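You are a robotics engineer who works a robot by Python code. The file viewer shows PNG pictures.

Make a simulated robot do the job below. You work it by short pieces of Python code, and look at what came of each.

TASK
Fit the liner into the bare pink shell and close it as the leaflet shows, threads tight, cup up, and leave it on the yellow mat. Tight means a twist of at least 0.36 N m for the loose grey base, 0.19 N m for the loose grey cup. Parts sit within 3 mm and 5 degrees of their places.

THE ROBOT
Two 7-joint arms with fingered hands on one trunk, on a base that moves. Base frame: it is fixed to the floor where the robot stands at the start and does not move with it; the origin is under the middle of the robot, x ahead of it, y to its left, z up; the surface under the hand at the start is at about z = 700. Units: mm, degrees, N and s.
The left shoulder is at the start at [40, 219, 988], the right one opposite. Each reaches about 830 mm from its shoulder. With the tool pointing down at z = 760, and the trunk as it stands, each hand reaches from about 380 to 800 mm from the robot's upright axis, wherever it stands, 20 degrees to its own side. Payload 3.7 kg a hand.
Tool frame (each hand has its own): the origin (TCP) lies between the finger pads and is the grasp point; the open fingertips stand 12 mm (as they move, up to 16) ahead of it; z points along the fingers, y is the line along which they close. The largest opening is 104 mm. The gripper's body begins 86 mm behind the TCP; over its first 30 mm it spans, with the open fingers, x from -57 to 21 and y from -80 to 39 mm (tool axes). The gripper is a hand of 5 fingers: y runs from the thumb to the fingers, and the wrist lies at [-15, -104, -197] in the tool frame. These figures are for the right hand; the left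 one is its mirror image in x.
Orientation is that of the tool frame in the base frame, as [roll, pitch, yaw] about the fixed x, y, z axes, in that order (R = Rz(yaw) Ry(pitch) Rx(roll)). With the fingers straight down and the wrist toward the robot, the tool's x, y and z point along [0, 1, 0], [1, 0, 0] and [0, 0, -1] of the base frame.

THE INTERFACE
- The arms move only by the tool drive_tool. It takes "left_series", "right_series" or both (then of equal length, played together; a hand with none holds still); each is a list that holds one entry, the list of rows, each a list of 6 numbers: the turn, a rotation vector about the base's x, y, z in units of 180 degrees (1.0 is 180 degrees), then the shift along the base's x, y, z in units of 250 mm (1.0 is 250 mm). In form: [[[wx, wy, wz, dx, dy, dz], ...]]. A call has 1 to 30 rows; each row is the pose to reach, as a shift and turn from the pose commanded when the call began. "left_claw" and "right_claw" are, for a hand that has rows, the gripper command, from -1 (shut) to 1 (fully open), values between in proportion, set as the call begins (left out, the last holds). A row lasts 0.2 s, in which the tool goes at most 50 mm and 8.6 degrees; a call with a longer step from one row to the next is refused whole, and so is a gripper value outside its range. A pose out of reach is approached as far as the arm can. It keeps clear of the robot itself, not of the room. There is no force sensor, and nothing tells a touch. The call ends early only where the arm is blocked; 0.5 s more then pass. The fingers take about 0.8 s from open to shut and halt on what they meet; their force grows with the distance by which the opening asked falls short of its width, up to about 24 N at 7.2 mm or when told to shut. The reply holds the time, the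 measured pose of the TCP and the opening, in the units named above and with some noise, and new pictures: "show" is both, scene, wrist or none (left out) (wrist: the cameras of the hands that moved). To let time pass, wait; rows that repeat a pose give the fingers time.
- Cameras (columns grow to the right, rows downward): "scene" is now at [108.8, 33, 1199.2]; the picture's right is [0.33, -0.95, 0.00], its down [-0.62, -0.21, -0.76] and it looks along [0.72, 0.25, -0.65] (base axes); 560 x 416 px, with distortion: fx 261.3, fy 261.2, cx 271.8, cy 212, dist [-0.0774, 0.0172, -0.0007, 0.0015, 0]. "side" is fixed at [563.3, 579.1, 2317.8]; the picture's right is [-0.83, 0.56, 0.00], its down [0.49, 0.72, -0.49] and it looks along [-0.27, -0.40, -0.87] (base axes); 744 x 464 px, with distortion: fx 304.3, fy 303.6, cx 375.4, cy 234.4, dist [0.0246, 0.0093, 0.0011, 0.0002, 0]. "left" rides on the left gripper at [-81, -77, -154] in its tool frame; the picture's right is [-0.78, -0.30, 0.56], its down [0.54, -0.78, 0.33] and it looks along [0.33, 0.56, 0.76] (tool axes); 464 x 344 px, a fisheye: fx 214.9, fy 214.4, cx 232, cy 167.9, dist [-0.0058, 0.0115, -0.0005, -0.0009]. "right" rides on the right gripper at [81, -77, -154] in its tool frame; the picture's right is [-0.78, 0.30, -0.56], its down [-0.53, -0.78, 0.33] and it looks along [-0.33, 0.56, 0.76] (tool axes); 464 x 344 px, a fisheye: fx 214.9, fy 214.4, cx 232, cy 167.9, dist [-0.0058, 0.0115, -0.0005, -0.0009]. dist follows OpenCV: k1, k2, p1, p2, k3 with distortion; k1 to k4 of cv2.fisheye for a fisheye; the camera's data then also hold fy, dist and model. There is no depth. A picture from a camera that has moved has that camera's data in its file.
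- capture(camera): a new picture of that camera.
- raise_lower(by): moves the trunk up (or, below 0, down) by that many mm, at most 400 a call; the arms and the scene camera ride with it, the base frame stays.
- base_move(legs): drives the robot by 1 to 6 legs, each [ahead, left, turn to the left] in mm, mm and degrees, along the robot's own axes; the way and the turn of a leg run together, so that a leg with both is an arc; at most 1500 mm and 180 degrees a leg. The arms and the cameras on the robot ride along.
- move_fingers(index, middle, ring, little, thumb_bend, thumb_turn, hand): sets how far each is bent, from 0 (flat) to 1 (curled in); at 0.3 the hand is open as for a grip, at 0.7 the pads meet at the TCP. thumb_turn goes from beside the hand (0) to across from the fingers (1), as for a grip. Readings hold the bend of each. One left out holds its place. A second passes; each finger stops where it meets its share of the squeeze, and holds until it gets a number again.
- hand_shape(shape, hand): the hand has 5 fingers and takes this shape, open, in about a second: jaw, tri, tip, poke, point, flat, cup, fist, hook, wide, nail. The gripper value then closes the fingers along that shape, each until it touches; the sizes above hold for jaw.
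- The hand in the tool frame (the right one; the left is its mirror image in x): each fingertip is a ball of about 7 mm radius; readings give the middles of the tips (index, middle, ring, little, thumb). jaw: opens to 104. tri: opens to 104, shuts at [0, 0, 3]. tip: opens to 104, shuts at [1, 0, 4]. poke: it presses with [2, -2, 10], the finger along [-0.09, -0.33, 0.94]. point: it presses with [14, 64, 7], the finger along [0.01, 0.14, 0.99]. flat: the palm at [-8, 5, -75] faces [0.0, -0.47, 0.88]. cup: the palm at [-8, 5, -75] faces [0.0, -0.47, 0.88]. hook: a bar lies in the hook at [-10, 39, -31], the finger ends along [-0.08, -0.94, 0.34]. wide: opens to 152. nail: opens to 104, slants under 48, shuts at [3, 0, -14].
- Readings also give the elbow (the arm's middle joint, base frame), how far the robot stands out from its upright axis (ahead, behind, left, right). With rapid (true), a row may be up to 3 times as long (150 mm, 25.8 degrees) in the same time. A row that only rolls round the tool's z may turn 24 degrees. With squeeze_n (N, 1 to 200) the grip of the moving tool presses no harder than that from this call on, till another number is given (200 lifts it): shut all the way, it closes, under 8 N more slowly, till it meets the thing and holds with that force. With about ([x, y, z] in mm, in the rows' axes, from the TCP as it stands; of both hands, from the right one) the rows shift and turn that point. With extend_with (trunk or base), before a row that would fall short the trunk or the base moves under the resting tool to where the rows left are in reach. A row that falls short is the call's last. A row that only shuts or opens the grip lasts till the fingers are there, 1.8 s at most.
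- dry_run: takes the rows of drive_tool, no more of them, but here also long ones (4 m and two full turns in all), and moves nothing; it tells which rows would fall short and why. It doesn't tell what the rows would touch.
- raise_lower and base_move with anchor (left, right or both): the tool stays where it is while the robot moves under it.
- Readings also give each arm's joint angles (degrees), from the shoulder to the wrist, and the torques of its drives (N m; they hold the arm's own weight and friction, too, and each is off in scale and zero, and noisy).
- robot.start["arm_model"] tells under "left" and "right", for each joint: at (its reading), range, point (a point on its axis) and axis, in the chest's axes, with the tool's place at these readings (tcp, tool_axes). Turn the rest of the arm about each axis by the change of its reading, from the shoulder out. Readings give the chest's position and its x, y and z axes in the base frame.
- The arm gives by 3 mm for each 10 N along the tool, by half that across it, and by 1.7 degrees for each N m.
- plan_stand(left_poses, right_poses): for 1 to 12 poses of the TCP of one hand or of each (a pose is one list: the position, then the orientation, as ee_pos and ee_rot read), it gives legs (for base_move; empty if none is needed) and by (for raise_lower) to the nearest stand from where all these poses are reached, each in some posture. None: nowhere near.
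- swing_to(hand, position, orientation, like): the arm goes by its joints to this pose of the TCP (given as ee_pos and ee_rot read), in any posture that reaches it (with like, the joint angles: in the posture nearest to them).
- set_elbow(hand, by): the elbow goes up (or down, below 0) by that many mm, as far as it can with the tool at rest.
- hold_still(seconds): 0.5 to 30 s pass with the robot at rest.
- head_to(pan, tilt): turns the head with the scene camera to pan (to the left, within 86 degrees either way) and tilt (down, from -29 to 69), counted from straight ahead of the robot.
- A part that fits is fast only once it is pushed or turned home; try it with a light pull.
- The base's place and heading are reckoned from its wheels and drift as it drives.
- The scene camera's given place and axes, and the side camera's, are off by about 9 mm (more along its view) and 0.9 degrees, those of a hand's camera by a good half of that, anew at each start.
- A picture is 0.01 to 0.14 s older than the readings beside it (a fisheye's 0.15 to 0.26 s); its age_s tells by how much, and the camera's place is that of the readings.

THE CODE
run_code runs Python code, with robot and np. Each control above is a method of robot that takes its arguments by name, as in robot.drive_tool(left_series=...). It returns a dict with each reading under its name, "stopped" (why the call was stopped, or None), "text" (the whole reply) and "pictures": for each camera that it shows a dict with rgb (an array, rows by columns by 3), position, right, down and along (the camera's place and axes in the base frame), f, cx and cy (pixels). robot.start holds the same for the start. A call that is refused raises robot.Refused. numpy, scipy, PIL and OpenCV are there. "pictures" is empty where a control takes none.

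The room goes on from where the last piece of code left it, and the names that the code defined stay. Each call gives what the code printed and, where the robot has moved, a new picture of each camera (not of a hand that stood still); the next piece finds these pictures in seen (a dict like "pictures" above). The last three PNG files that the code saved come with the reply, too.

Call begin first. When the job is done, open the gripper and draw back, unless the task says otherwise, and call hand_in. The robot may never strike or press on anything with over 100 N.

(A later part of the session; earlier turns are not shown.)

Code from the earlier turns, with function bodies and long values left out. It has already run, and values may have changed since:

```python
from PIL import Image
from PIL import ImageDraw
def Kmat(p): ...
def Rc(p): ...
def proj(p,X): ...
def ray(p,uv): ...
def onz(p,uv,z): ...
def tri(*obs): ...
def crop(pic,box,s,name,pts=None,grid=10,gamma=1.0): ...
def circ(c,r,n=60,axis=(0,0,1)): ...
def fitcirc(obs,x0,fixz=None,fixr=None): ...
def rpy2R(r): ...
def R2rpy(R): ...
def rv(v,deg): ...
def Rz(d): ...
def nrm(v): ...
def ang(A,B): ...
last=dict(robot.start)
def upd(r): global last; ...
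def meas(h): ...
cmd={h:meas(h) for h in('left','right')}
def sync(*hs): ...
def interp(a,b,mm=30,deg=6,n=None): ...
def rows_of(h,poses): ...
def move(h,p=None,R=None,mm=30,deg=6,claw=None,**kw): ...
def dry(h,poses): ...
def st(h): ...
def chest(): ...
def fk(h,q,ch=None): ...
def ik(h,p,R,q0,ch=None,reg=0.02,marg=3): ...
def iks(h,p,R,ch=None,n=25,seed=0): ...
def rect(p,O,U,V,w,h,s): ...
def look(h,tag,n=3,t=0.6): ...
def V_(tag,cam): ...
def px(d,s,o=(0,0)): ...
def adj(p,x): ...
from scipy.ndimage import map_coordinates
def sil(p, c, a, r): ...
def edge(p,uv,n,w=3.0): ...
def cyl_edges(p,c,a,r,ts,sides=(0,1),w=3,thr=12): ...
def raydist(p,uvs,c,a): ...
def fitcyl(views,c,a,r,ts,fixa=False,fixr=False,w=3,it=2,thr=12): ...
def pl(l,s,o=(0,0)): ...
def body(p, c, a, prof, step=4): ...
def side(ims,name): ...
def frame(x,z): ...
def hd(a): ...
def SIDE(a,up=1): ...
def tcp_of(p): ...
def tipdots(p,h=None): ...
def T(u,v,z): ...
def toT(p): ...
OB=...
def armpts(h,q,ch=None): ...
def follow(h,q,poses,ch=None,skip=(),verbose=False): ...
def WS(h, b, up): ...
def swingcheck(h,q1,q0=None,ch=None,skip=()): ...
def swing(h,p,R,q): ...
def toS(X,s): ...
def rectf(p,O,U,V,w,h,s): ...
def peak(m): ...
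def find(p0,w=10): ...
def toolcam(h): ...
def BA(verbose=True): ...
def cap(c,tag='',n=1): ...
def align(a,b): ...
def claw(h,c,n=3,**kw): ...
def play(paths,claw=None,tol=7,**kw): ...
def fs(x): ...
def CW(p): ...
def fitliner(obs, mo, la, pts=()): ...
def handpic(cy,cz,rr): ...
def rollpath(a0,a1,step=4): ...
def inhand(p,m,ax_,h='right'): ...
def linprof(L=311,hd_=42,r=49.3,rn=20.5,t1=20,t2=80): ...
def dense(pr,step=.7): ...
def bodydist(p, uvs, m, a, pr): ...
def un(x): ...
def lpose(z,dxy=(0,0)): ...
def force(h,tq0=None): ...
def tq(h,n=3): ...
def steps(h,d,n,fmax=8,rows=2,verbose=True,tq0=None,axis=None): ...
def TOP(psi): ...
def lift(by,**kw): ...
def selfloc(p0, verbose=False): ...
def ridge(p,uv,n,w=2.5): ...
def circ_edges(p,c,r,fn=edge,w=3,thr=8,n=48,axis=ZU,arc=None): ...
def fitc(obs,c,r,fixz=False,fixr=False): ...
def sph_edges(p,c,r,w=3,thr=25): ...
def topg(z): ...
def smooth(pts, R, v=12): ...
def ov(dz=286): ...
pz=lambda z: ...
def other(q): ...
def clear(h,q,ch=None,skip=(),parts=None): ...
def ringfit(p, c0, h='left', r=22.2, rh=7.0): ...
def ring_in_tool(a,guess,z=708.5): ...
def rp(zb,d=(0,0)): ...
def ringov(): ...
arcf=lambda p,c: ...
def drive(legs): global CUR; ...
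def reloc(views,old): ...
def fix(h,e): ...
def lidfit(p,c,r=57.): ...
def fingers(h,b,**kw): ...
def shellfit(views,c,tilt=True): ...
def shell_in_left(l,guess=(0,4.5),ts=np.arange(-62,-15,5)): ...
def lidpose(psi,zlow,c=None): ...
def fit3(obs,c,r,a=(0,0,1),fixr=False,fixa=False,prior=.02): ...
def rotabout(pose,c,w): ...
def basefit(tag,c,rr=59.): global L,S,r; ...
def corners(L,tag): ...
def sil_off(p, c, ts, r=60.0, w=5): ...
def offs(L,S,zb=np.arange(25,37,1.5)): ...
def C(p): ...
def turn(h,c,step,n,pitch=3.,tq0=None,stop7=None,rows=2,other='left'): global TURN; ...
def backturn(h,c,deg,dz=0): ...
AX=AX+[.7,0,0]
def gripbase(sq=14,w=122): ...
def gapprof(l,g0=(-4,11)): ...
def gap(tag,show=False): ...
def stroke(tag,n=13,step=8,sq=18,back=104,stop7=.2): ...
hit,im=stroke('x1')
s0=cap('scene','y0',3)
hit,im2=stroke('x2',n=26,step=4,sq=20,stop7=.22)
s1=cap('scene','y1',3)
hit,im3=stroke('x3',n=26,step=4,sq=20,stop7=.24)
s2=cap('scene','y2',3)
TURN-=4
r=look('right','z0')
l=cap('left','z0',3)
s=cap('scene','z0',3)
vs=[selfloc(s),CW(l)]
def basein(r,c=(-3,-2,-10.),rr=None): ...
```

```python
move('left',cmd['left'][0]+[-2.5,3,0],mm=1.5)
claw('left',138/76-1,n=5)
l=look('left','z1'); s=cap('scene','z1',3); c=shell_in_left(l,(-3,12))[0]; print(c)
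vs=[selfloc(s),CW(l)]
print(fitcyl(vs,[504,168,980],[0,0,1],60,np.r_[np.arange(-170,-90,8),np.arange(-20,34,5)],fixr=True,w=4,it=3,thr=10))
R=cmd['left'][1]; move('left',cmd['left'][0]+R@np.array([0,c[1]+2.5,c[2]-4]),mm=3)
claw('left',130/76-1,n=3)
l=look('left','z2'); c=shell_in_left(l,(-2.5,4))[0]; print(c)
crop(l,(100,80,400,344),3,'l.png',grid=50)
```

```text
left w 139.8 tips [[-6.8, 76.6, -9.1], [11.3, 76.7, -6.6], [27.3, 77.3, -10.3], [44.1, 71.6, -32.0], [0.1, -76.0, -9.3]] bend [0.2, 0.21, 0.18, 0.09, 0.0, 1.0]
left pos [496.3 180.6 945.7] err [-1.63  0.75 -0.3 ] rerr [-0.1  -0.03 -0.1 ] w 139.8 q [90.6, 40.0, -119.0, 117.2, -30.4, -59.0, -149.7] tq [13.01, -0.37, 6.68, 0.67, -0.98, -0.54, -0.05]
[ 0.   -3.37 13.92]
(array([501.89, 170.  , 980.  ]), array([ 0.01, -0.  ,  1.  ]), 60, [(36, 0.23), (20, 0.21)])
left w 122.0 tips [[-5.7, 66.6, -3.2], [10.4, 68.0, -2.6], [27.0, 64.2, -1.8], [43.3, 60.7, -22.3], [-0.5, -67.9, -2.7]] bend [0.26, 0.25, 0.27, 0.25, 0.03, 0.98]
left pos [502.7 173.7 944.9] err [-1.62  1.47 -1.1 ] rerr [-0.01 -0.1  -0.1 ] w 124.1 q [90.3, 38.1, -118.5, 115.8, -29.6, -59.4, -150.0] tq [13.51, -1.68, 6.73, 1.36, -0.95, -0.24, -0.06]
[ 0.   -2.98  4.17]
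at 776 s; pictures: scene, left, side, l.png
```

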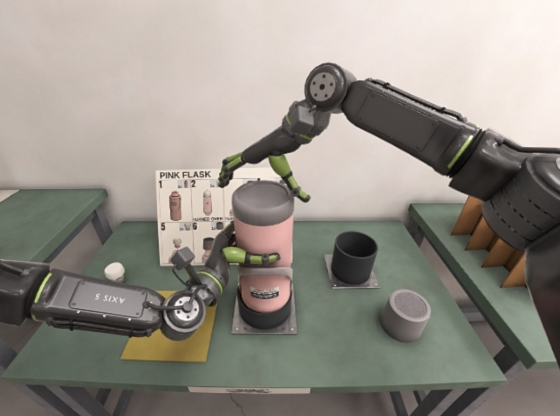

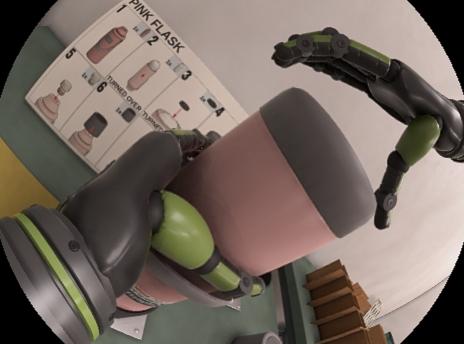

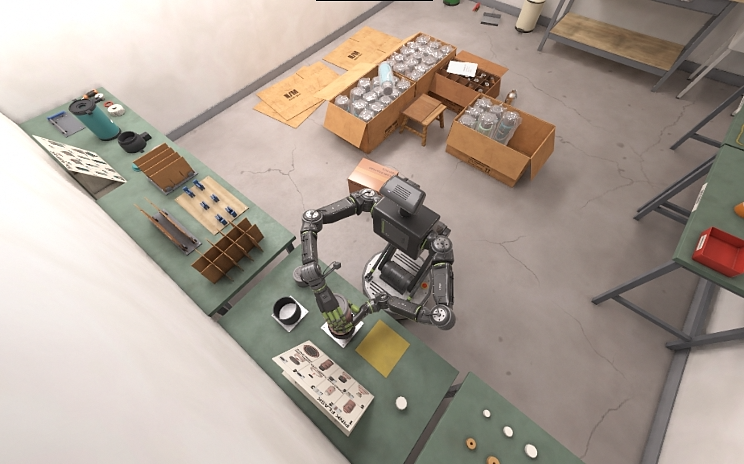

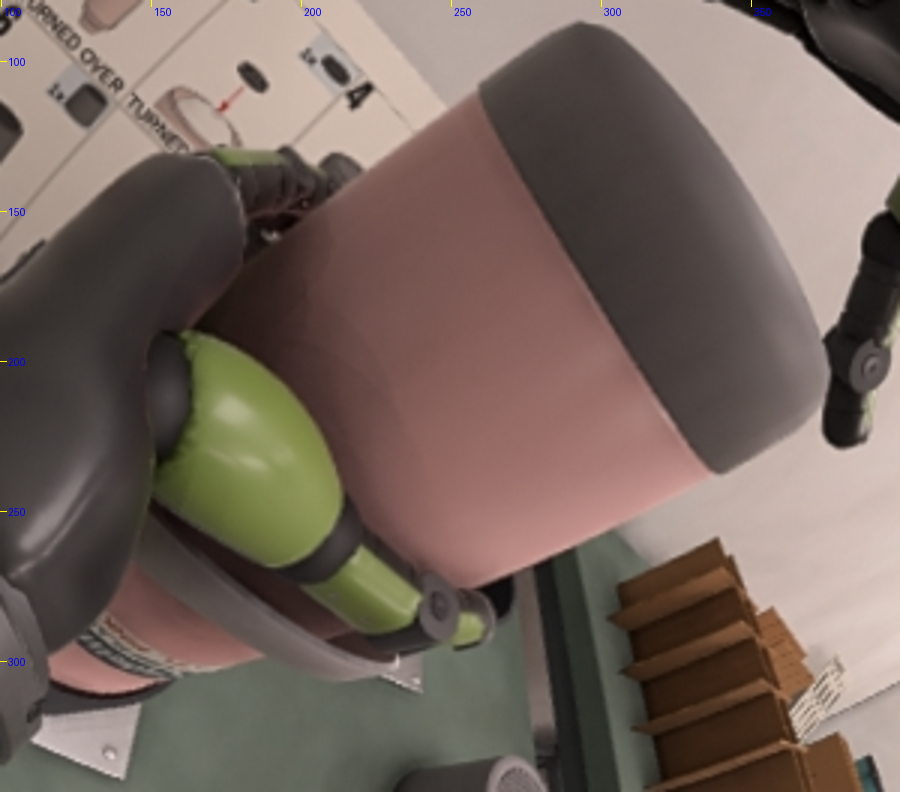

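```python
def dark(p,uv,n,w=2.5):
    t=np.arange(-w,w+.01,.1); tt=np.array([-n[1],n[0]]); im=-np.asarray(p['rgb'],float).mean(2)
    v=np.mean([map_coordinates(im,[uv[1]+t*n[1]+o*tt[1],uv[0]+t*n[0]+o*tt[0]],order=2,mode='nearest') for o in(-1,0,1)],0)
    g=v[12:-12]-(v[:-24]+v[24:])/2; i=g.argmax()
    return (uv+n*t[12+i],g[i]) if 0<i<len(g)-1 else (None,0)
def dish(r,c,rr,fixr=True,fixz=True,w=6):
    q=ringfit(r,None,'right'); c=np.array(c,float)
    for it in range(3):
        E=circ_edges(q,c,rr,dark,w if it==0 else 3,3,72,arc=lambda X:(X-c)[0]>-10 and (X-c)[1]>-38)
        c,rr,rep=fitc([(q,E)],c,rr,fixz=fixz,fixr=fixr)
    return c,rr,rep,q
c0,RD_,rep,q=dish(V_('w2','right'),[-3,-2,-21],47,fixr=False); print(c0,RD_,rep)
for t in ['f','k','s','p']: print(t,dish(V_(t,'right'),c0,RD_)[:3])
r=look('right','z3'); zt=-21+(meas('right')[0][2]-1031.9)+1.7; c1,_,rep,q1=dish(r,[c0[0],c0[1],zt],RD_); print(c1,rep); print(dish(r,c1,RD_,fixz=False)[:3])
side([crop(q,(150,120,300,290),4,None,pts=circ(c0,RD_)),crop(q1,(150,120,300,290),4,None,pts=circ(c1,RD_))],'r.png')
```

```text
[ -4.46  -2.09 -21.  ] 49.27156515538649 [(29, 0.26)]
f (array([ -4.16,  -2.13, -21.  ]), np.float64(49.27156515538649), [(28, 0.32)])
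k (array([ -3.88,  -2.55, -21.  ]), np.float64(49.27156515538649), [(30, 0.21)])
s (array([ -3.14,  -1.12, -21.  ]), np.float64(49.27156515538649), [(30, 0.36)])
p (array([ -4.66,  -0.95, -21.  ]), np.float64(49.27156515538649), [(29, 0.38)])
right pos [ 502.8  169.9 1041.2] err [-3.3  -0.03  1.35] rerr [-0.21  0.01 -0.01] w 151.9 q [106.0, 17.7, -84.3, 66.4, 113.8, -70.0, -19.3] tq [16.88, 0.61, 5.78, -0.9, 0.2, 0.57, -0.06]
[ -4.08  -2.14 -10.  ] [(29, 0.26)]
(array([-4.15, -1.89, -9.67]), np.float64(49.27156515538649), [(29, 0.28)])
at 777 s; pictures: scene, side, r.png
```

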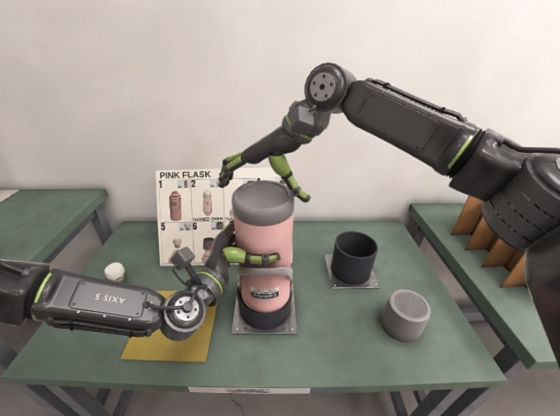

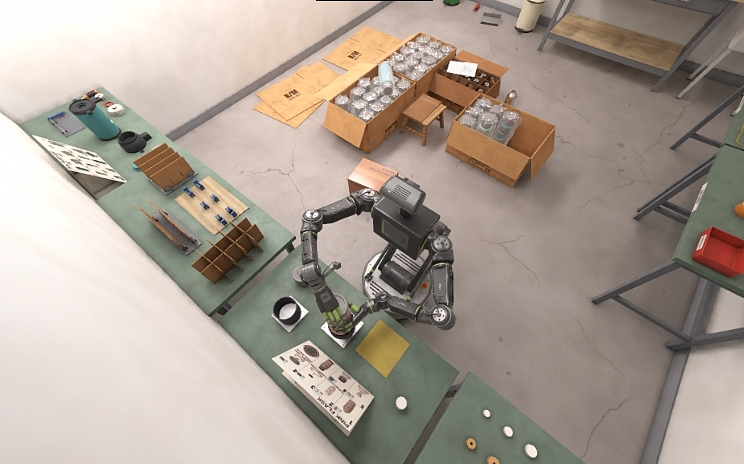

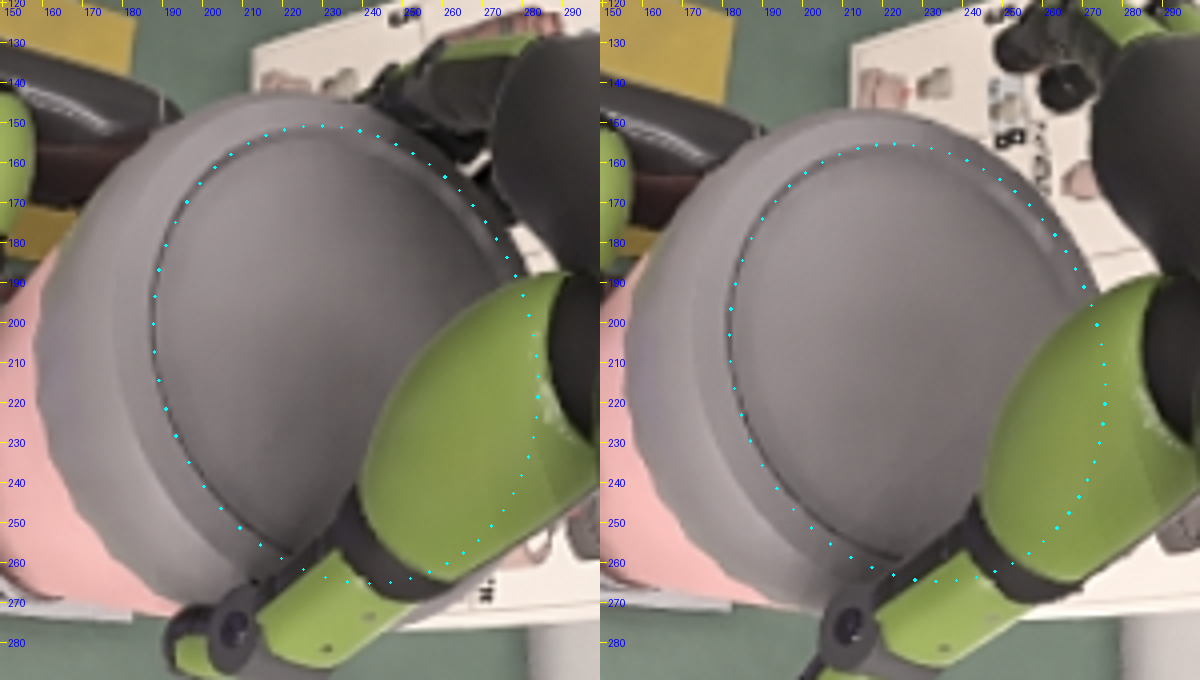

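```python
claw('right',140/76-1,n=3)
move('right',cmd['right'][0]+[0,0,-9],mm=3)
claw('right',122/76-1,n=5,squeeze_n=20)
if last['right_fingertips'][4][1]>-71:
    fingers('right',.45,little=.1); st('right')
    r=look('right','z4'); print(dish(r,[-4,-2,-19],RD_)[:3])
    claw('left',-1,n=6,squeeze_n=22)
    l=look('left','z4'); print(shell_in_left(l,(-3,7))[0],last['left_fingertips'],last['left_bend']); st('right')
    r=look('right','z5'); print(dish(r,[-4,-2,-19],RD_)[:3])
```

```text
right w 139.4 tips [[6.2, 76.8, -9.1], [-11.4, 77.3, -7.9], [-28.1, 78.9, -11.9], [-43.7, 72.8, -32.9], [-0.7, -77.9, -9.3]] bend [0.19, 0.2, 0.17, 0.06, 0.0, 1.0]
right w 120.9 tips [[5.7, 67.2, -2.0], [-11.3, 65.0, 0.6], [-26.2, 60.1, 0.2], [-42.9, 58.6, -20.7], [-0.3, -68.3, -4.2]] bend [0.26, 0.27, 0.29, 0.29, 0.0, 0.98]
right w 119.3 [[6.3, 62.9, -0.1], [-12.0, 60.2, 2.4], [-29.5, 54.5, 0.6], [-46.9, 61.1, -22.4], [2.0, -72.5, -3.6]]
right pos [ 502.9  170.4 1033.6] err [-3.2   0.47  2.75] rerr [ 0.49 -0.03  0.07] w 119.3 q [105.0, 18.4, -84.3, 67.7, 113.2, -68.8, -19.1] tq [15.81, 0.92, 4.07, -0.68, -0.02, -0.54, -0.06]
right pos [ 503.   170.4 1033.6] err [-3.1   0.47  2.75] rerr [ 0.49 -0.03  0.07] w 119.3 q [105.0, 18.3, -84.3, 67.7, 113.2, -68.8, -19.1] tq [15.38, 0.97, 4.2, -0.55, -0.01, -0.51, -0.09]
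(array([ -3.37,  -6.24, -19.  ]), np.float64(49.27156515538649), [(29, 0.26)])
left w 114.0 tips [[-5.4, 62.4, 1.1], [10.4, 59.5, 2.4], [26.9, 58.7, 0.0], [42.9, 59.6, -21.0], [0.7, -69.2, -3.8]] bend [0.27, 0.3, 0.31, 0.28, 0.0, 0.97]
left pos [503.4 176.2 945.7] err [-0.92  3.97 -0.3 ] rerr [-0.02 -0.2  -0.1 ] w 112.1 q [90.2, 38.5, -118.6, 115.7, -30.1, -59.1, -149.7] tq [13.4, -2.98, 6.93, 2.7, -1.4, 0.5, -0.03]
[ 0.   -7.78  8.76] [[-6.3, 62.0, 1.4], [12.3, 58.7, 2.9], [26.9, 58.7, 0.0], [42.9, 59.6, -21.0], [0.2, -69.4, -2.7]] [0.27, 0.3, 0.31, 0.27, 0.05, 0.97]
right pos [ 503.4  168.9 1033.2] err [-2.7  -1.03  2.35] rerr [ 0.49 -0.03  0.07] w 119.2 q [105.0, 18.6, -84.2, 67.8, 113.2, -68.8, -19.2] tq [14.83, -0.27, 4.65, -0.37, 0.31, 0.07, -0.01]
right pos [ 503.6  168.8 1033.2] err [-2.5  -1.13  2.35] rerr [ 0.49 -0.03  0.07] w 119.2 q [104.9, 18.6, -84.2, 67.8, 113.2, -68.8, -19.3] tq [15.01, -0.78, 4.52, -0.12, 0.35, 0.05, 0.03]
(array([ -3.64,  -6.38, -19.  ]), np.float64(49.27156515538649), [(29, 0.29)])
at 786 s; pictures: scene, right, left, side
```

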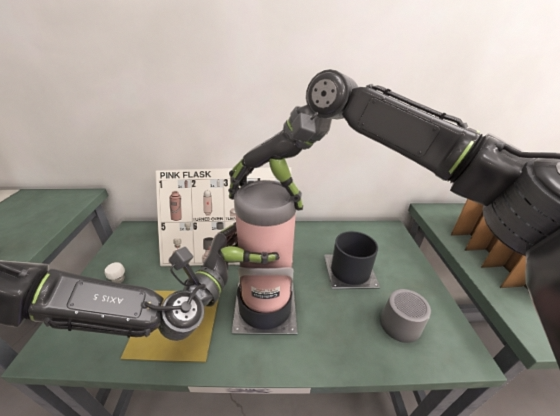

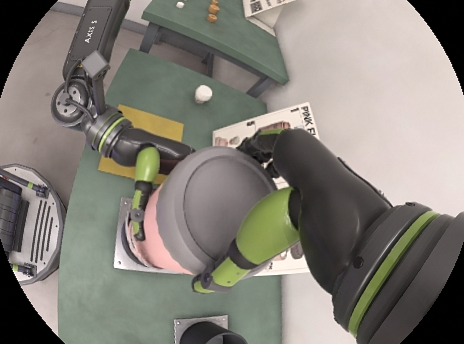

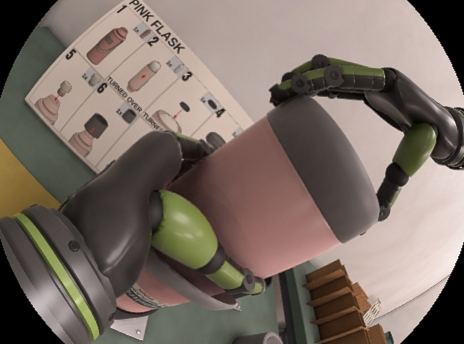

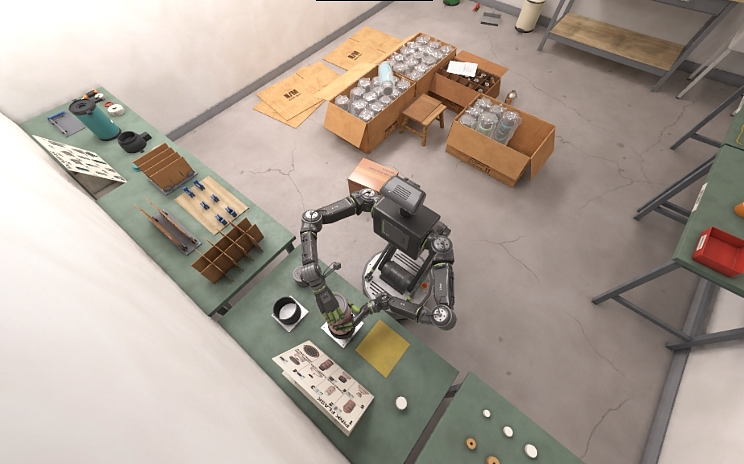

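```python
play({'left':interp(cmd['left'],(cmd['left'][0]+[-.7,3.8,0],cmd['left'][1]),n=3),'right':interp(cmd['right'],(cmd['right'][0]+[-0.5,5.3,0],cmd['right'][1]),n=3)})
l=look('left','z6'); s=cap('scene','z6',3); st('right')
print(fitcyl([selfloc(s),CW(l)],[504,168,980],[0,0,1],60,np.r_[np.arange(-170,-90,8),np.arange(-20,34,5)],fixr=True,w=4,it=3,thr=10))
AX=cmd['right'][0]+[2,-6,0]; t0=TURN
hit=turn('right',AX,4,25,pitch=3,stop7=.24); print(hit,TURN-t0)
im4=gap('z7'); s3=cap('scene','z7',3)
side([crop(s,(215,160,315,340),5,None),crop(s3,(215,160,315,340),5,None)],'s.png')
```

```text
left pos [502.1 179.3 944.9] err [-1.52  3.27 -1.1 ] rerr [-0.29 -0.09 -0.2 ] w 108.4 q [90.2, 39.1, -118.7, 115.5, -30.6, -58.3, -149.2] tq [13.85, -3.14, 8.37, 2.2, -1.69, 0.12, -0.07]
right pos [ 504.8  174.2 1033.1] err [-0.8  -1.03  2.25] rerr [-0.1   0.1  -0.01] w 119.3 q [105.0, 17.4, -84.3, 66.5, 113.1, -69.2, -19.4] tq [14.98, -0.97, 4.64, -0.25, 0.25, 0.67, 0.0]
(array([502.58, 169.23, 980.  ]), array([ 0.01, -0.  ,  1.  ]), 60, [(36, 0.46), (21, 0.39)])
 732 z 1033.2 e [-0.9 -0.8  2.4] re [-0.1  0.2  0.5] tq [15.94, -0.41, 4.96, -0.39, 0.18, 0.84, 0.04] | o [-1.5  3.4 -1.2] -0.1 [2.11, -1.61, 0.12, -0.14]
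 736 z 1033.0 e [-1.9 -1.3  2.2] re [-0.2  0.2  0.5] tq [16.15, -0.52, 5.53, -0.68, 0.2, 0.99, 0.04] | o [-1.3  3.4 -1.2] -0.1 [2.35, -1.64, 0.08, -0.17]
 740 z 1033.1 e [-0.4 -0.8  2.3] re [-0.2  0.1  0.4] tq [16.04, -1.39, 5.71, -1.12, 0.01, 1.46, 0.02] | o [-1.3  4.2 -1.4] -0.1 [2.58, -1.85, 0.45, -0.12]
 744 z 1033.0 e [-0.7 -0.9  2.3] re [-0.   0.2  0.3] tq [15.27, -1.37, 5.36, -1.28, 0.01, 1.13, 0.03] | o [-1.4  4.3 -1.4] -0.1 [2.37, -1.76, 0.2, -0.16]
 748 z 1034.4 e [-2.4 -2.5  3.7] re [-0.1  0.1  0.2] tq [15.25, -0.24, 5.14, -1.26, -0.17, 0.95, 0.07] | o [-1.4  4.1 -1.3] -0.1 [2.32, -1.7, 0.13, -0.13]
 752 z 1034.4 e [-2.4 -2.2  3.7] re [-0.1  0.2  0.3] tq [15.19, -1.12, 5.43, -1.12, -0.02, 1.03, 0.05] | o [-1.5  2.7 -2.2] -0.1 [1.51, -1.55, 0.14, -0.05]
 756 z 1034.3 e [-3.  -2.3  3.7] re [-0.1  0.1 -0.1] tq [15.03, -1.54, 5.39, -1.03, 0.1, 0.85, 0.08] | o [-1.6  2.7 -2.3] -0.1 [1.39, -1.58, -0.04, -0.01]
 760 z 1033.0 e [-1.1 -1.6  2.4] re [-0.1  0.2  0.4] tq [14.82, -1.34, 5.31, -1.45, -0.13, 0.88, 0.05] | o [-1.4  2.8 -2.2] -0.1 [1.42, -1.53, 0.11, -0.05]
 764 z 1032.8 e [-1.7 -1.7  2.2] re [-0.   0.3  0.3] tq [14.0, -1.33, 4.76, -1.24, -0.06, 0.59, 0.05] | o [-1.7  2.7 -2.2] -0.1 [1.05, -1.61, -0.19, -0.03]
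 768 z 1032.9 e [-1.6 -1.7  2.4] re [-0.2  0.2 -0.1] tq [14.75, -0.5, 5.4, -1.39, -0.1, 0.78, 0.13] | o [-1.5  2.7 -2.2] -0.2 [1.44, -1.55, -0.18, -0.08]
 772 z 1033.8 e [-1.4 -0.3  3.3] re [-0.3  0.2  0.6] tq [14.28, -0.53, 5.26, -2.15, -0.26, 0.83, 0.12] | o [-1.4  2.9 -2.2] -0.1 [1.65, -1.61, 0.11, -0.03]
 776 z 1033.8 e [-1.9 -0.4  3.3] re [-0.2 -0.   0.2] tq [15.26, -0.97, 6.0, -2.21, -0.3, 0.87, 0.14] | o [-1.5  2.9 -2.2] -0.3 [1.43, -1.56, -0.06, -0.06]
 780 z 1032.9 e [-1.8 -0.1  2.5] re [0.  0.3 0.3] tq [15.12, -0.23, 5.4, -2.35, -0.5, 0.69, 0.18] | o [-1.2  2.9 -2.1] -0.3 [1.52, -1.41, 0.03, -0.05]
 784 z 1032.9 e [-2.  -0.1  2.5] re [-0.1  0.2  0.6] tq [15.17, 0.07, 5.33, -2.57, -0.59, 0.66, 0.17] | o [-1.2  2.8 -2.1] -0.3 [1.52, -1.46, 0.01, -0.06]
 788 z 1032.9 e [-2.1 -0.1  2.5] re [-0.2  0.   0.6] tq [14.75, 0.22, 5.39, -3.52, -0.69, 0.59, 0.15] | o [-1.3  2.8 -2.1] -0.4 [1.65, -1.65, -0.01, 0.0]
 792 z 1032.8 e [-2.4  0.3  2.5] re [-0.   0.1  0.6] tq [14.75, 0.33, 5.16, -3.51, -0.66, 0.5, 0.18] | o [-1.2  2.9 -2.1] -0.4 [1.5, -1.52, -0.03, -0.04]
 796 z 1033.2 e [-2.3 -0.6  2.9] re [-0.2  0.   1. ] tq [13.47, 1.56, 4.49, -3.54, -0.78, 0.36, 0.19] | o [-1.2  2.9 -2.1] -0.4 [1.66, -1.4, -0.09, -0.07]
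True 68
z7 c [-5.5  9.9] top -103.54 shoulder -70.43 diff 33.11
at 800 s; pictures: scene, right, side, s.png
```

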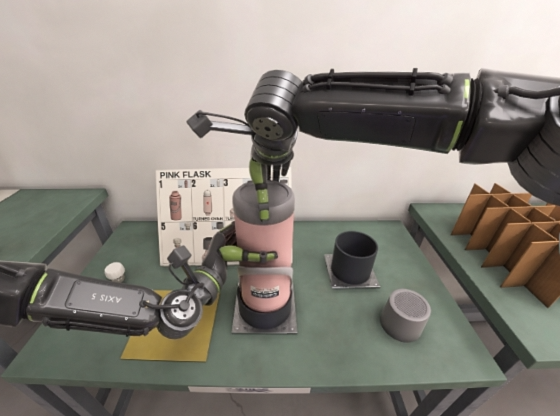

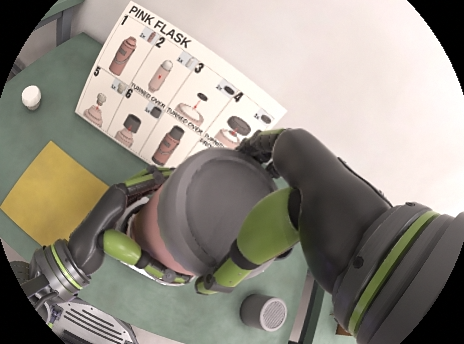

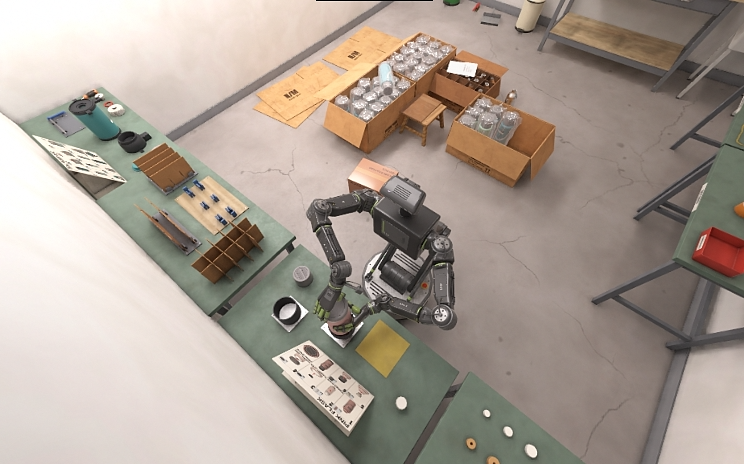

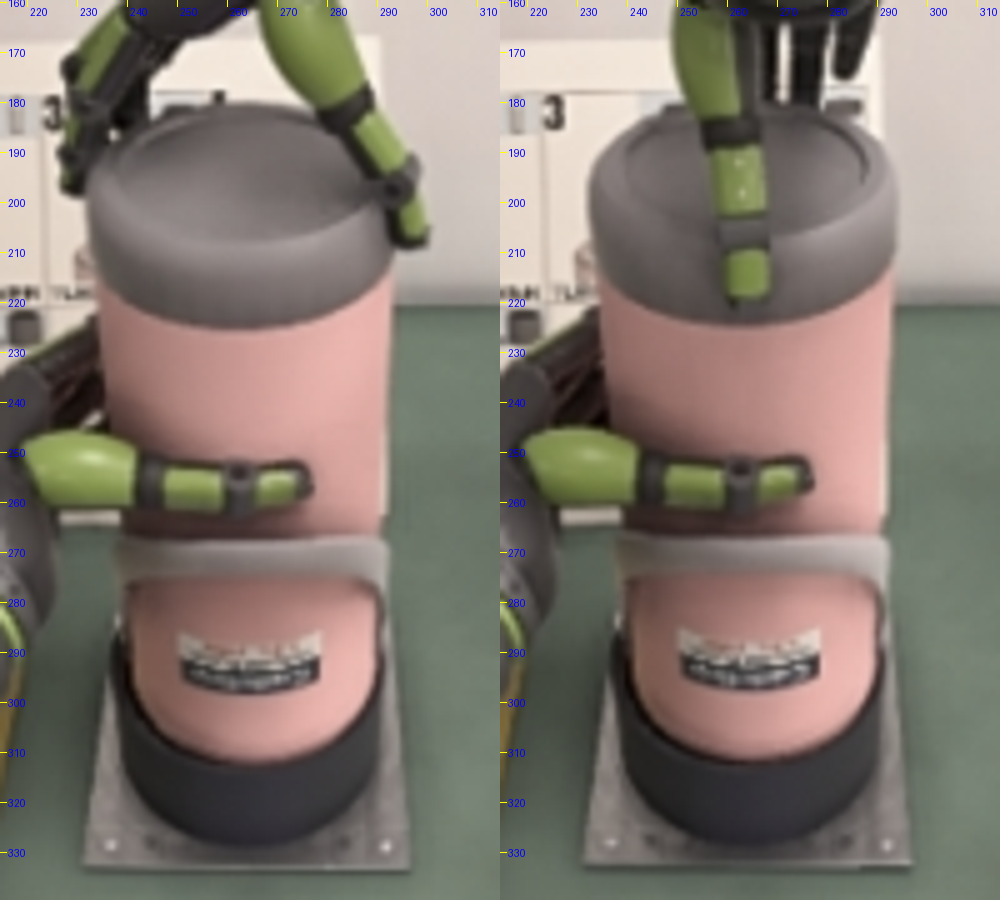

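```python
hit=turn('right',AX,4,9,pitch=3,stop7=.6); print(hit,TURN-t0)
tqa=tq('right',2); st('right'); st('left')
im4=gap('z8'); s4=cap('scene','z8',3)
side([crop(s3,(215,160,315,340),5,None),crop(s4,(215,160,315,340),5,None)],'s.png')
```

```text
800 z 1033.4 e [-2.5 -0.8  3.1] re [-0.2  0.4  0.7] tq [14.17, 2.3, 4.95, -3.84, -0.6, 0.1, 0.32] | o [-1.2  2.7 -2. ] -0.6 [1.59, -1.46, -0.12, -0.03]
 804 z 1033.3 e [-2.3 -0.1  3.1] re [0.2 0.2 1.1] tq [14.56, 1.51, 3.97, -3.49, -0.93, 0.16, 0.36] | o [-1.   2.9 -2. ] -0.6 [1.73, -1.47, -0.14, -0.04]
 808 z 1032.6 e [-2.   0.9  2.4] re [-0.1  0.3  1.2] tq [14.41, 1.73, 3.5, -3.96, -0.77, -0.04, 0.43] | o [-0.7  2.  -0.5] -0.7 [1.87, -1.44, -0.09, -0.01]
 812 z 1032.5 e [-2.3  1.2  2.3] re [0.1 0.3 1.2] tq [14.06, 2.56, 3.47, -3.43, -0.87, -0.02, 0.47] | o [-0.7  2.  -0.5] -0.8 [2.0, -1.48, -0.12, -0.05]
 816 z 1033.6 e [-1.2 -0.   3.5] re [0.3 0.4 1.5] tq [14.09, 2.17, 3.18, -3.69, -0.59, -0.42, 0.52] | o [-0.8  1.6 -0.2] -0.9 [1.5, -1.24, -0.32, -0.03]
 820 z 1033.5 e [-1.5  0.3  3.4] re [0.1 0.2 1.7] tq [13.24, 3.11, 3.37, -3.93, -0.7, -0.42, 0.5] | o [-1.   1.5 -0.2] -1.2 [1.54, -1.22, -0.23, -0.06]
 824 z 1033.3 e [-1.8 -0.2  3.2] re [0.3 0.1 2. ] tq [13.71, 3.8, 2.09, -3.85, -1.0, -0.56, 0.62] | o [-0.5  2.  -1.2] -1.2 [1.6, -1.19, -0.27, -0.06]
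True 96
right pos [ 511.8  170.4 1033.3] err [-1.98 -0.2   3.25] rerr [0.31 0.07 1.79] w 117.9 q [125.8, 2.6, -111.3, 74.9, 91.4, -81.9, 92.8] tq [13.55, 2.92, 2.6, -3.78, -0.74, -0.56, 0.6]
left pos [503.  178.1 944.6] err [-0.62  2.07 -1.4 ] rerr [-0.03 -0.2  -1.2 ] w 110.8 q [90.5, 39.2, -118.7, 115.3, -31.1, -57.1, -148.8] tq [13.22, -2.41, 7.47, 1.76, -1.16, -0.33, -0.08]
z8 c [-5.5 10.8] top -103.71 shoulder -70.51 diff 33.20
at 807 s; pictures: scene, right, side, s.png
```

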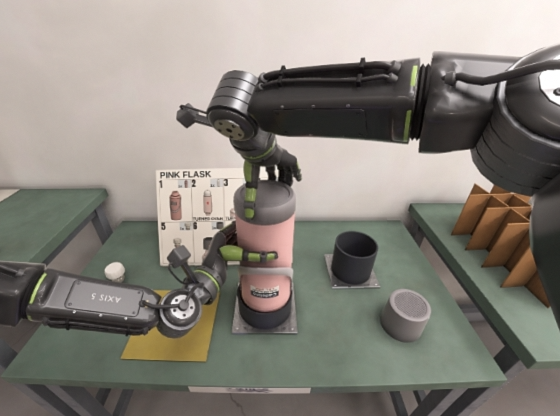

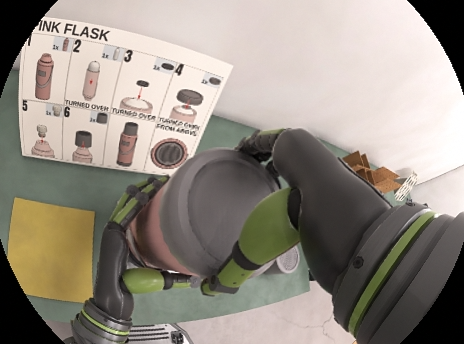

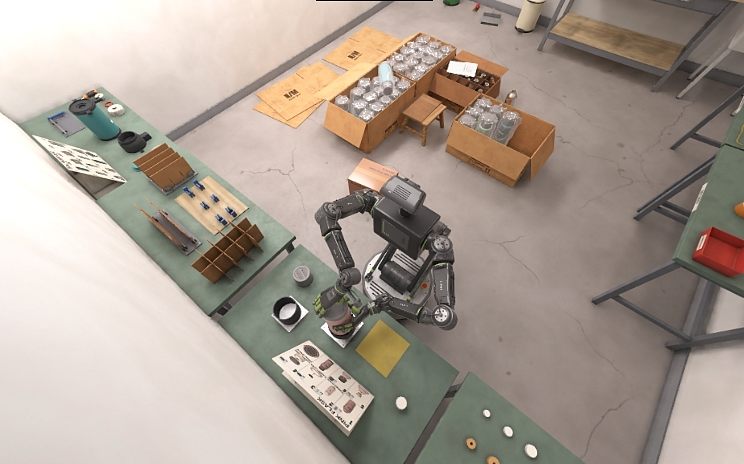

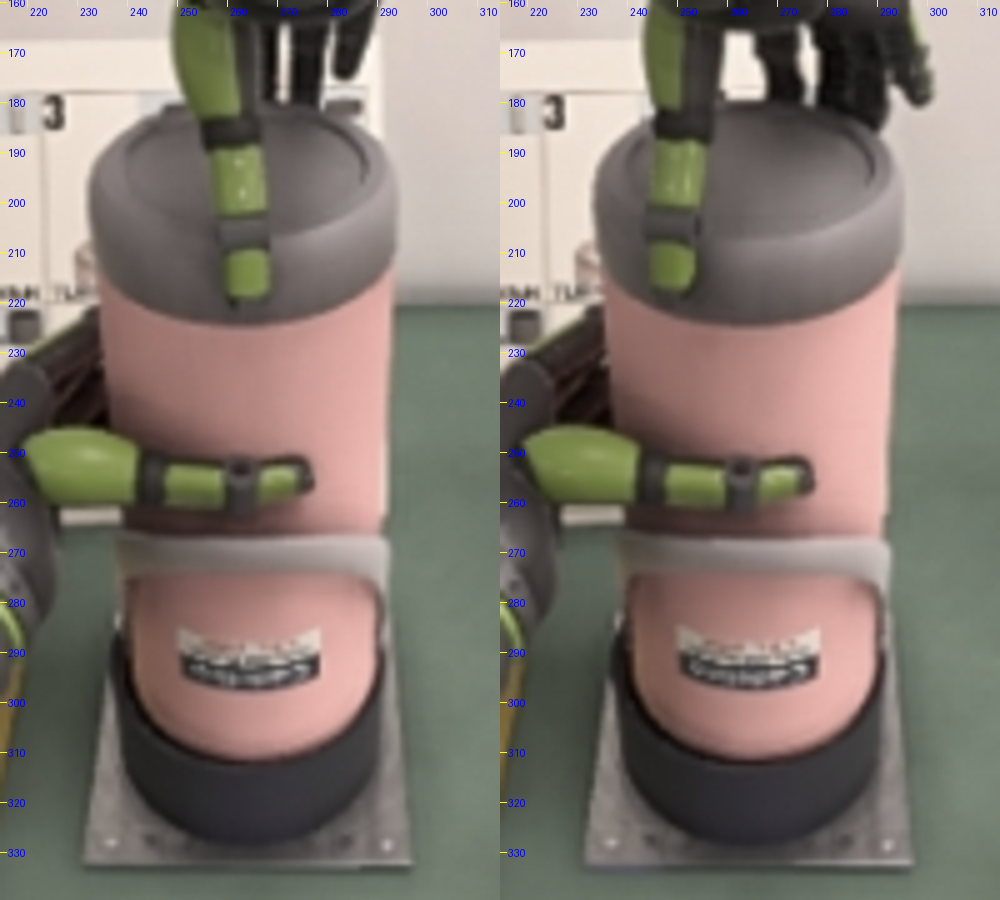

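```python
backturn('right',AX,2.5); upd(robot.hold_still(seconds=.5)); st('right'); st('left')
def unwrap(p,c,zs,hs,r=61.):
    X=np.stack([c[0]+r*np.cos(np.radians(hs))[None]+0*zs[:,None],c[1]+r*np.sin(np.radians(hs))[None]+0*zs[:,None],zs[:,None]+0*hs[None]],-1).reshape(-1,3)
    uv=proj(p,X); im=np.asarray(p['rgb'],float)
    g=np.stack([map_coordinates(im[...,k],[uv[:,1],uv[:,0]],order=1) for k in range(3)],1).reshape(len(zs),len(hs),3)
    I=Image.fromarray(g.clip(0,255).astype(np.uint8)); d=ImageDraw.Draw(I)
    for i,z in enumerate(zs):
        if abs(z%20)<1e-6: d.text((0,i-5),str(int(z)),fill=(0,0,255)); d.line([25,i,33,i],fill=(0,0,255))
    for i,h in enumerate(hs):
        if abs(h%20)<1e-6: d.text((i-8,0),str(int(h)),fill=(0,0,255)); d.line([i,10,i,16],fill=(0,0,255))
    return I
zs=np.arange(1000,740,-.25); 
side([unwrap(selfloc(V_('e','right')),[504.4,168.9],zs,np.arange(200,350,.25)),unwrap(selfloc(s4),[504,168],zs,np.arange(120,280,.25))],'u.png')
crop(V_('e','right'),(0,90,130,230),7,'r.png')
print(OB)
```

```text
right pos [ 512.   170.4 1034.3] err [-1.71 -0.46  4.25] rerr [0.34 0.37 0.8 ] w 117.9 q [125.6, 3.3, -110.9, 75.3, 91.2, -81.1, 91.3] tq [13.43, 2.97, 2.76, -3.71, -0.84, -0.29, 0.42]
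left pos [503.2 178.  944.7] err [-0.42  1.97 -1.3 ] rerr [-0.14 -0.27 -0.9 ] w 110.7 q [90.5, 39.1, -118.6, 115.3, -30.8, -57.4, -149.0] tq [13.31, -1.96, 7.33, 1.92, -1.28, -0.29, -0.06]
{'shell': (array([504.4, 168.9,   0. ]), 62, 1050), 'lholder': (array([702.1 , -38.03,   0.  ]), 60, 815), 'cup': (array([ 544.03, -168.81,    0.  ]), 50, 784), 'lid': (array([856.18, -12.36,   0.  ]), 60, 738), 'stop': (array([454.9 , 624.73,   0.  ]), 25, 757)}
at 808 s; pictures: scene, side, u.png, r.png
```

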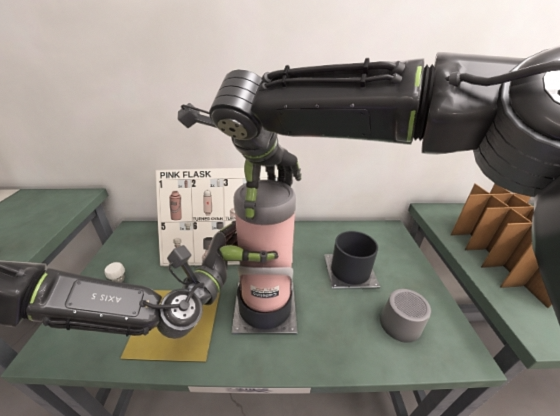

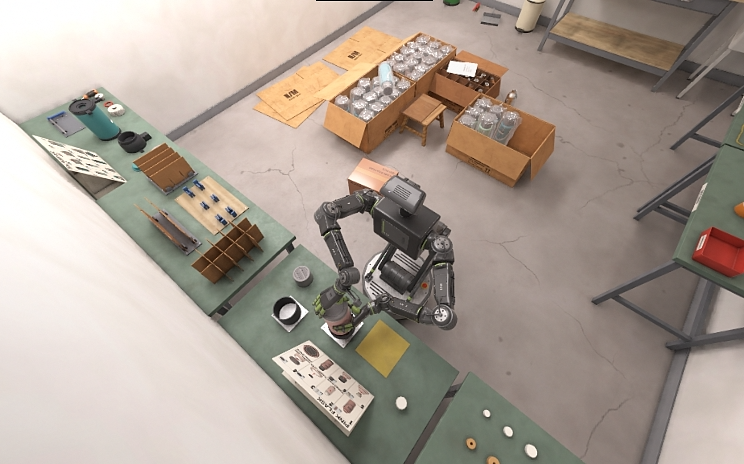

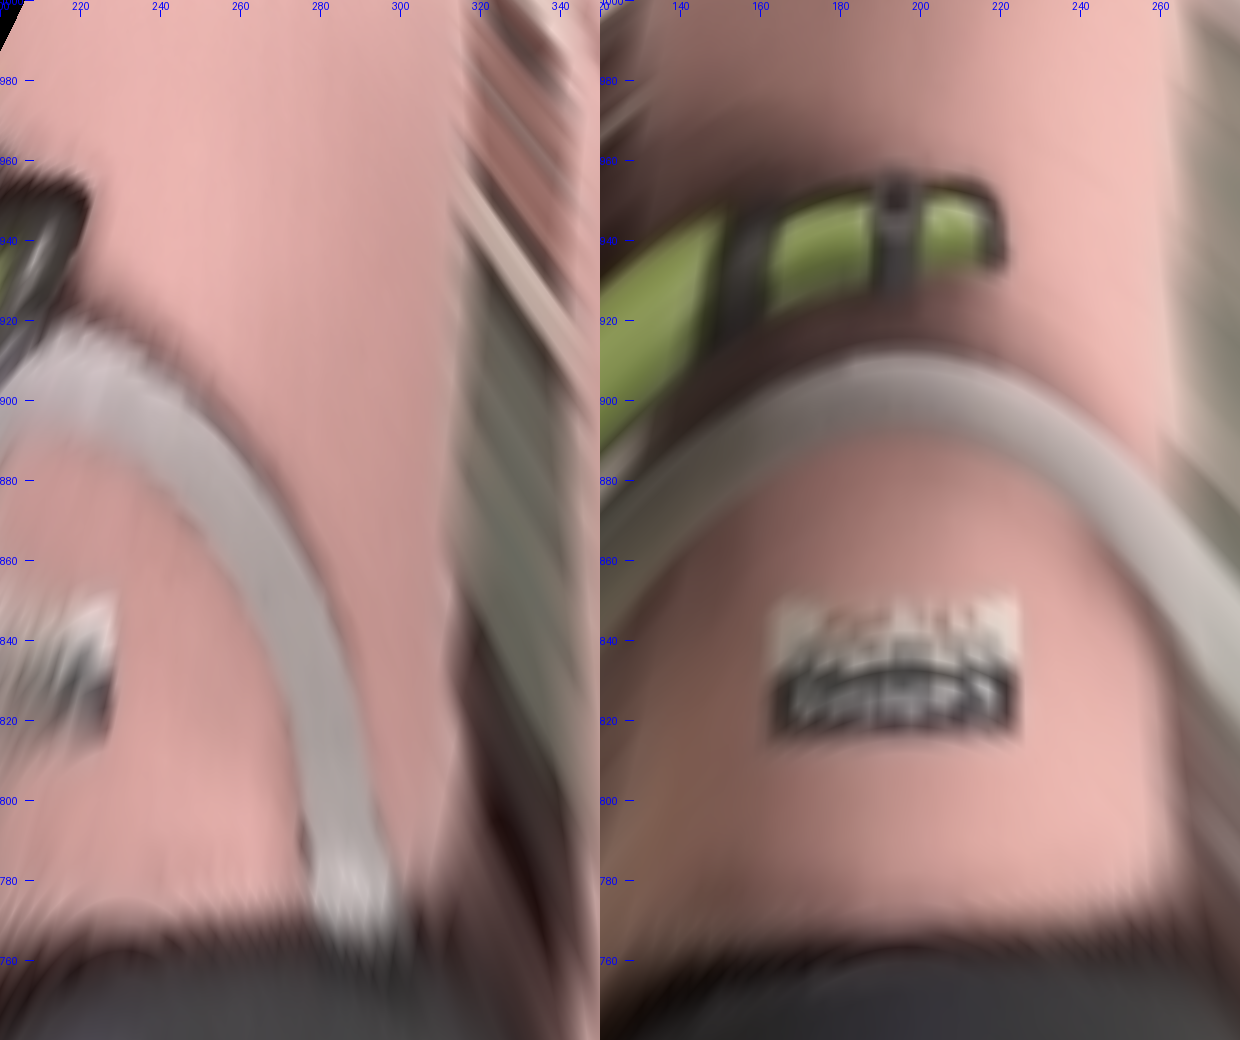

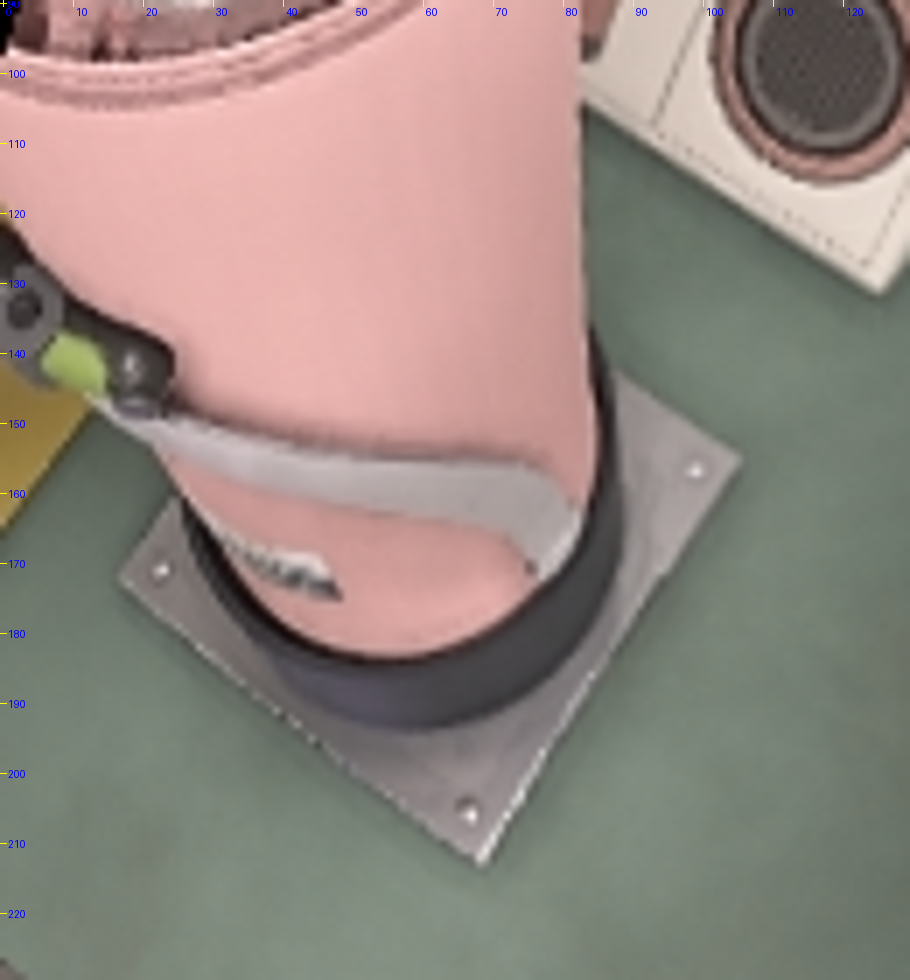

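```python
backturn('right',AX,3)
st('right')
claw('left',142/76-1,n=4)
move('left',cmd['left'][0]+cmd['left'][1]@np.array([0,0,-10.]),mm=4)
move('right',cmd['right'][0]+[0,0,2.5],mm=1.5); st('right')
for i in range(4):
    n=5; play({'right':[rotabout(cmd['right'],AX,[0,0,24*k/n]) for k in range(1,n+1)]}); st('right')
    if last['right_joint torques'][6]<-.3: break
s=cap('scene','a1',3); l=look('left','a1'); r=cap('right','a1',3)
print(shell_in_left(l,(-4,18)))
print(fitcyl([selfloc(s),CW(l)],[504,168,980],[0,0,1],60,np.r_[np.arange(-170,-90,8),np.arange(-20,34,5)],fixr=True,w=4,it=3,thr=10))
side([crop(s,(205,160,325,340),5,None),crop(l,(100,100,340,344),3.5,None)],'s.png')
```

```text
right pos [ 512.7  170.2 1034.4] err [-0.92 -0.98  4.35] rerr [0.12 0.4  0.4 ] w 118.1 q [125.4, 4.1, -110.4, 75.9, 90.8, -80.1, 89.2] tq [13.16, 2.01, 3.84, -3.41, -0.58, 0.08, 0.24]
left w 142.1 tips [[-5.8, 76.7, -9.6], [11.2, 78.5, -9.2], [27.7, 79.6, -13.3], [44.3, 74.0, -32.6], [-1.1, -78.5, -11.6]] bend [0.18, 0.19, 0.17, 0.05, 0.0, 1.0]
right pos [ 511.2  171.9 1033.4] err [-2.42  0.72  0.85] rerr [-0.19  0.22 -0.01] w 118.1 q [125.6, 3.7, -110.5, 76.0, 90.7, -80.5, 89.8] tq [16.37, 3.03, 4.99, -4.4, -1.23, -0.12, 0.0]
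right pos [ 511.3  173.4 1034.8] err [-1.01 -0.06  2.25] rerr [-0.17  0.16  0.39] w 118.1 q [123.3, 11.8, -106.7, 82.1, 89.1, -68.6, 68.6] tq [17.49, 2.26, 6.7, -4.17, -1.23, 0.47, 0.03]
right pos [ 507.2  174.3 1034. ] err [-2.98 -0.71  1.45] rerr [-0.08  0.36 -0.  ] w 118.3 q [118.2, 17.8, -100.8, 82.0, 94.5, -60.8, 40.5] tq [17.92, 1.99, 7.74, -3.57, -0.68, 0.9, 0.03]
right pos [ 505.6  175.1 1035.1] err [-2.01 -0.46  2.55] rerr [-0.2   0.07 -0.11] w 118.3 q [110.4, 19.6, -91.4, 75.6, 104.7, -62.1, 6.7] tq [19.23, 1.19, 7.89, -2.43, -0.1, 1.05, -0.07]
right pos [ 502.9  174.9 1034.4] err [-2.14 -0.11  1.85] rerr [-0.22  0.19 -0.01] w 118.3 q [104.5, 15.7, -83.2, 62.6, 116.0, -72.3, -26.6] tq [18.57, 0.33, 7.08, -1.04, 0.59, 0.73, -0.11]
left pos [496.2 182.7 944.3] err [-0.35 -0.4  -1.7 ] rerr [-0.25 -0.17 -0.  ] w 142.1 q [90.4, 40.3, -118.9, 117.2, -30.8, -58.8, -149.7] tq [12.87, 0.01, 6.51, 0.58, -0.96, -0.54, -0.06]
(array([ 0.  , -4.77, 14.72]), array([1., 0., 0.]), 60, [(20, 0.16)])
(array([501.15, 169.71, 980.  ]), array([-0.,  0.,  1.]), 60, [(37, 0.31), (25, 0.41)])
at 819 s; pictures: scene, right, left, side, s.png
```

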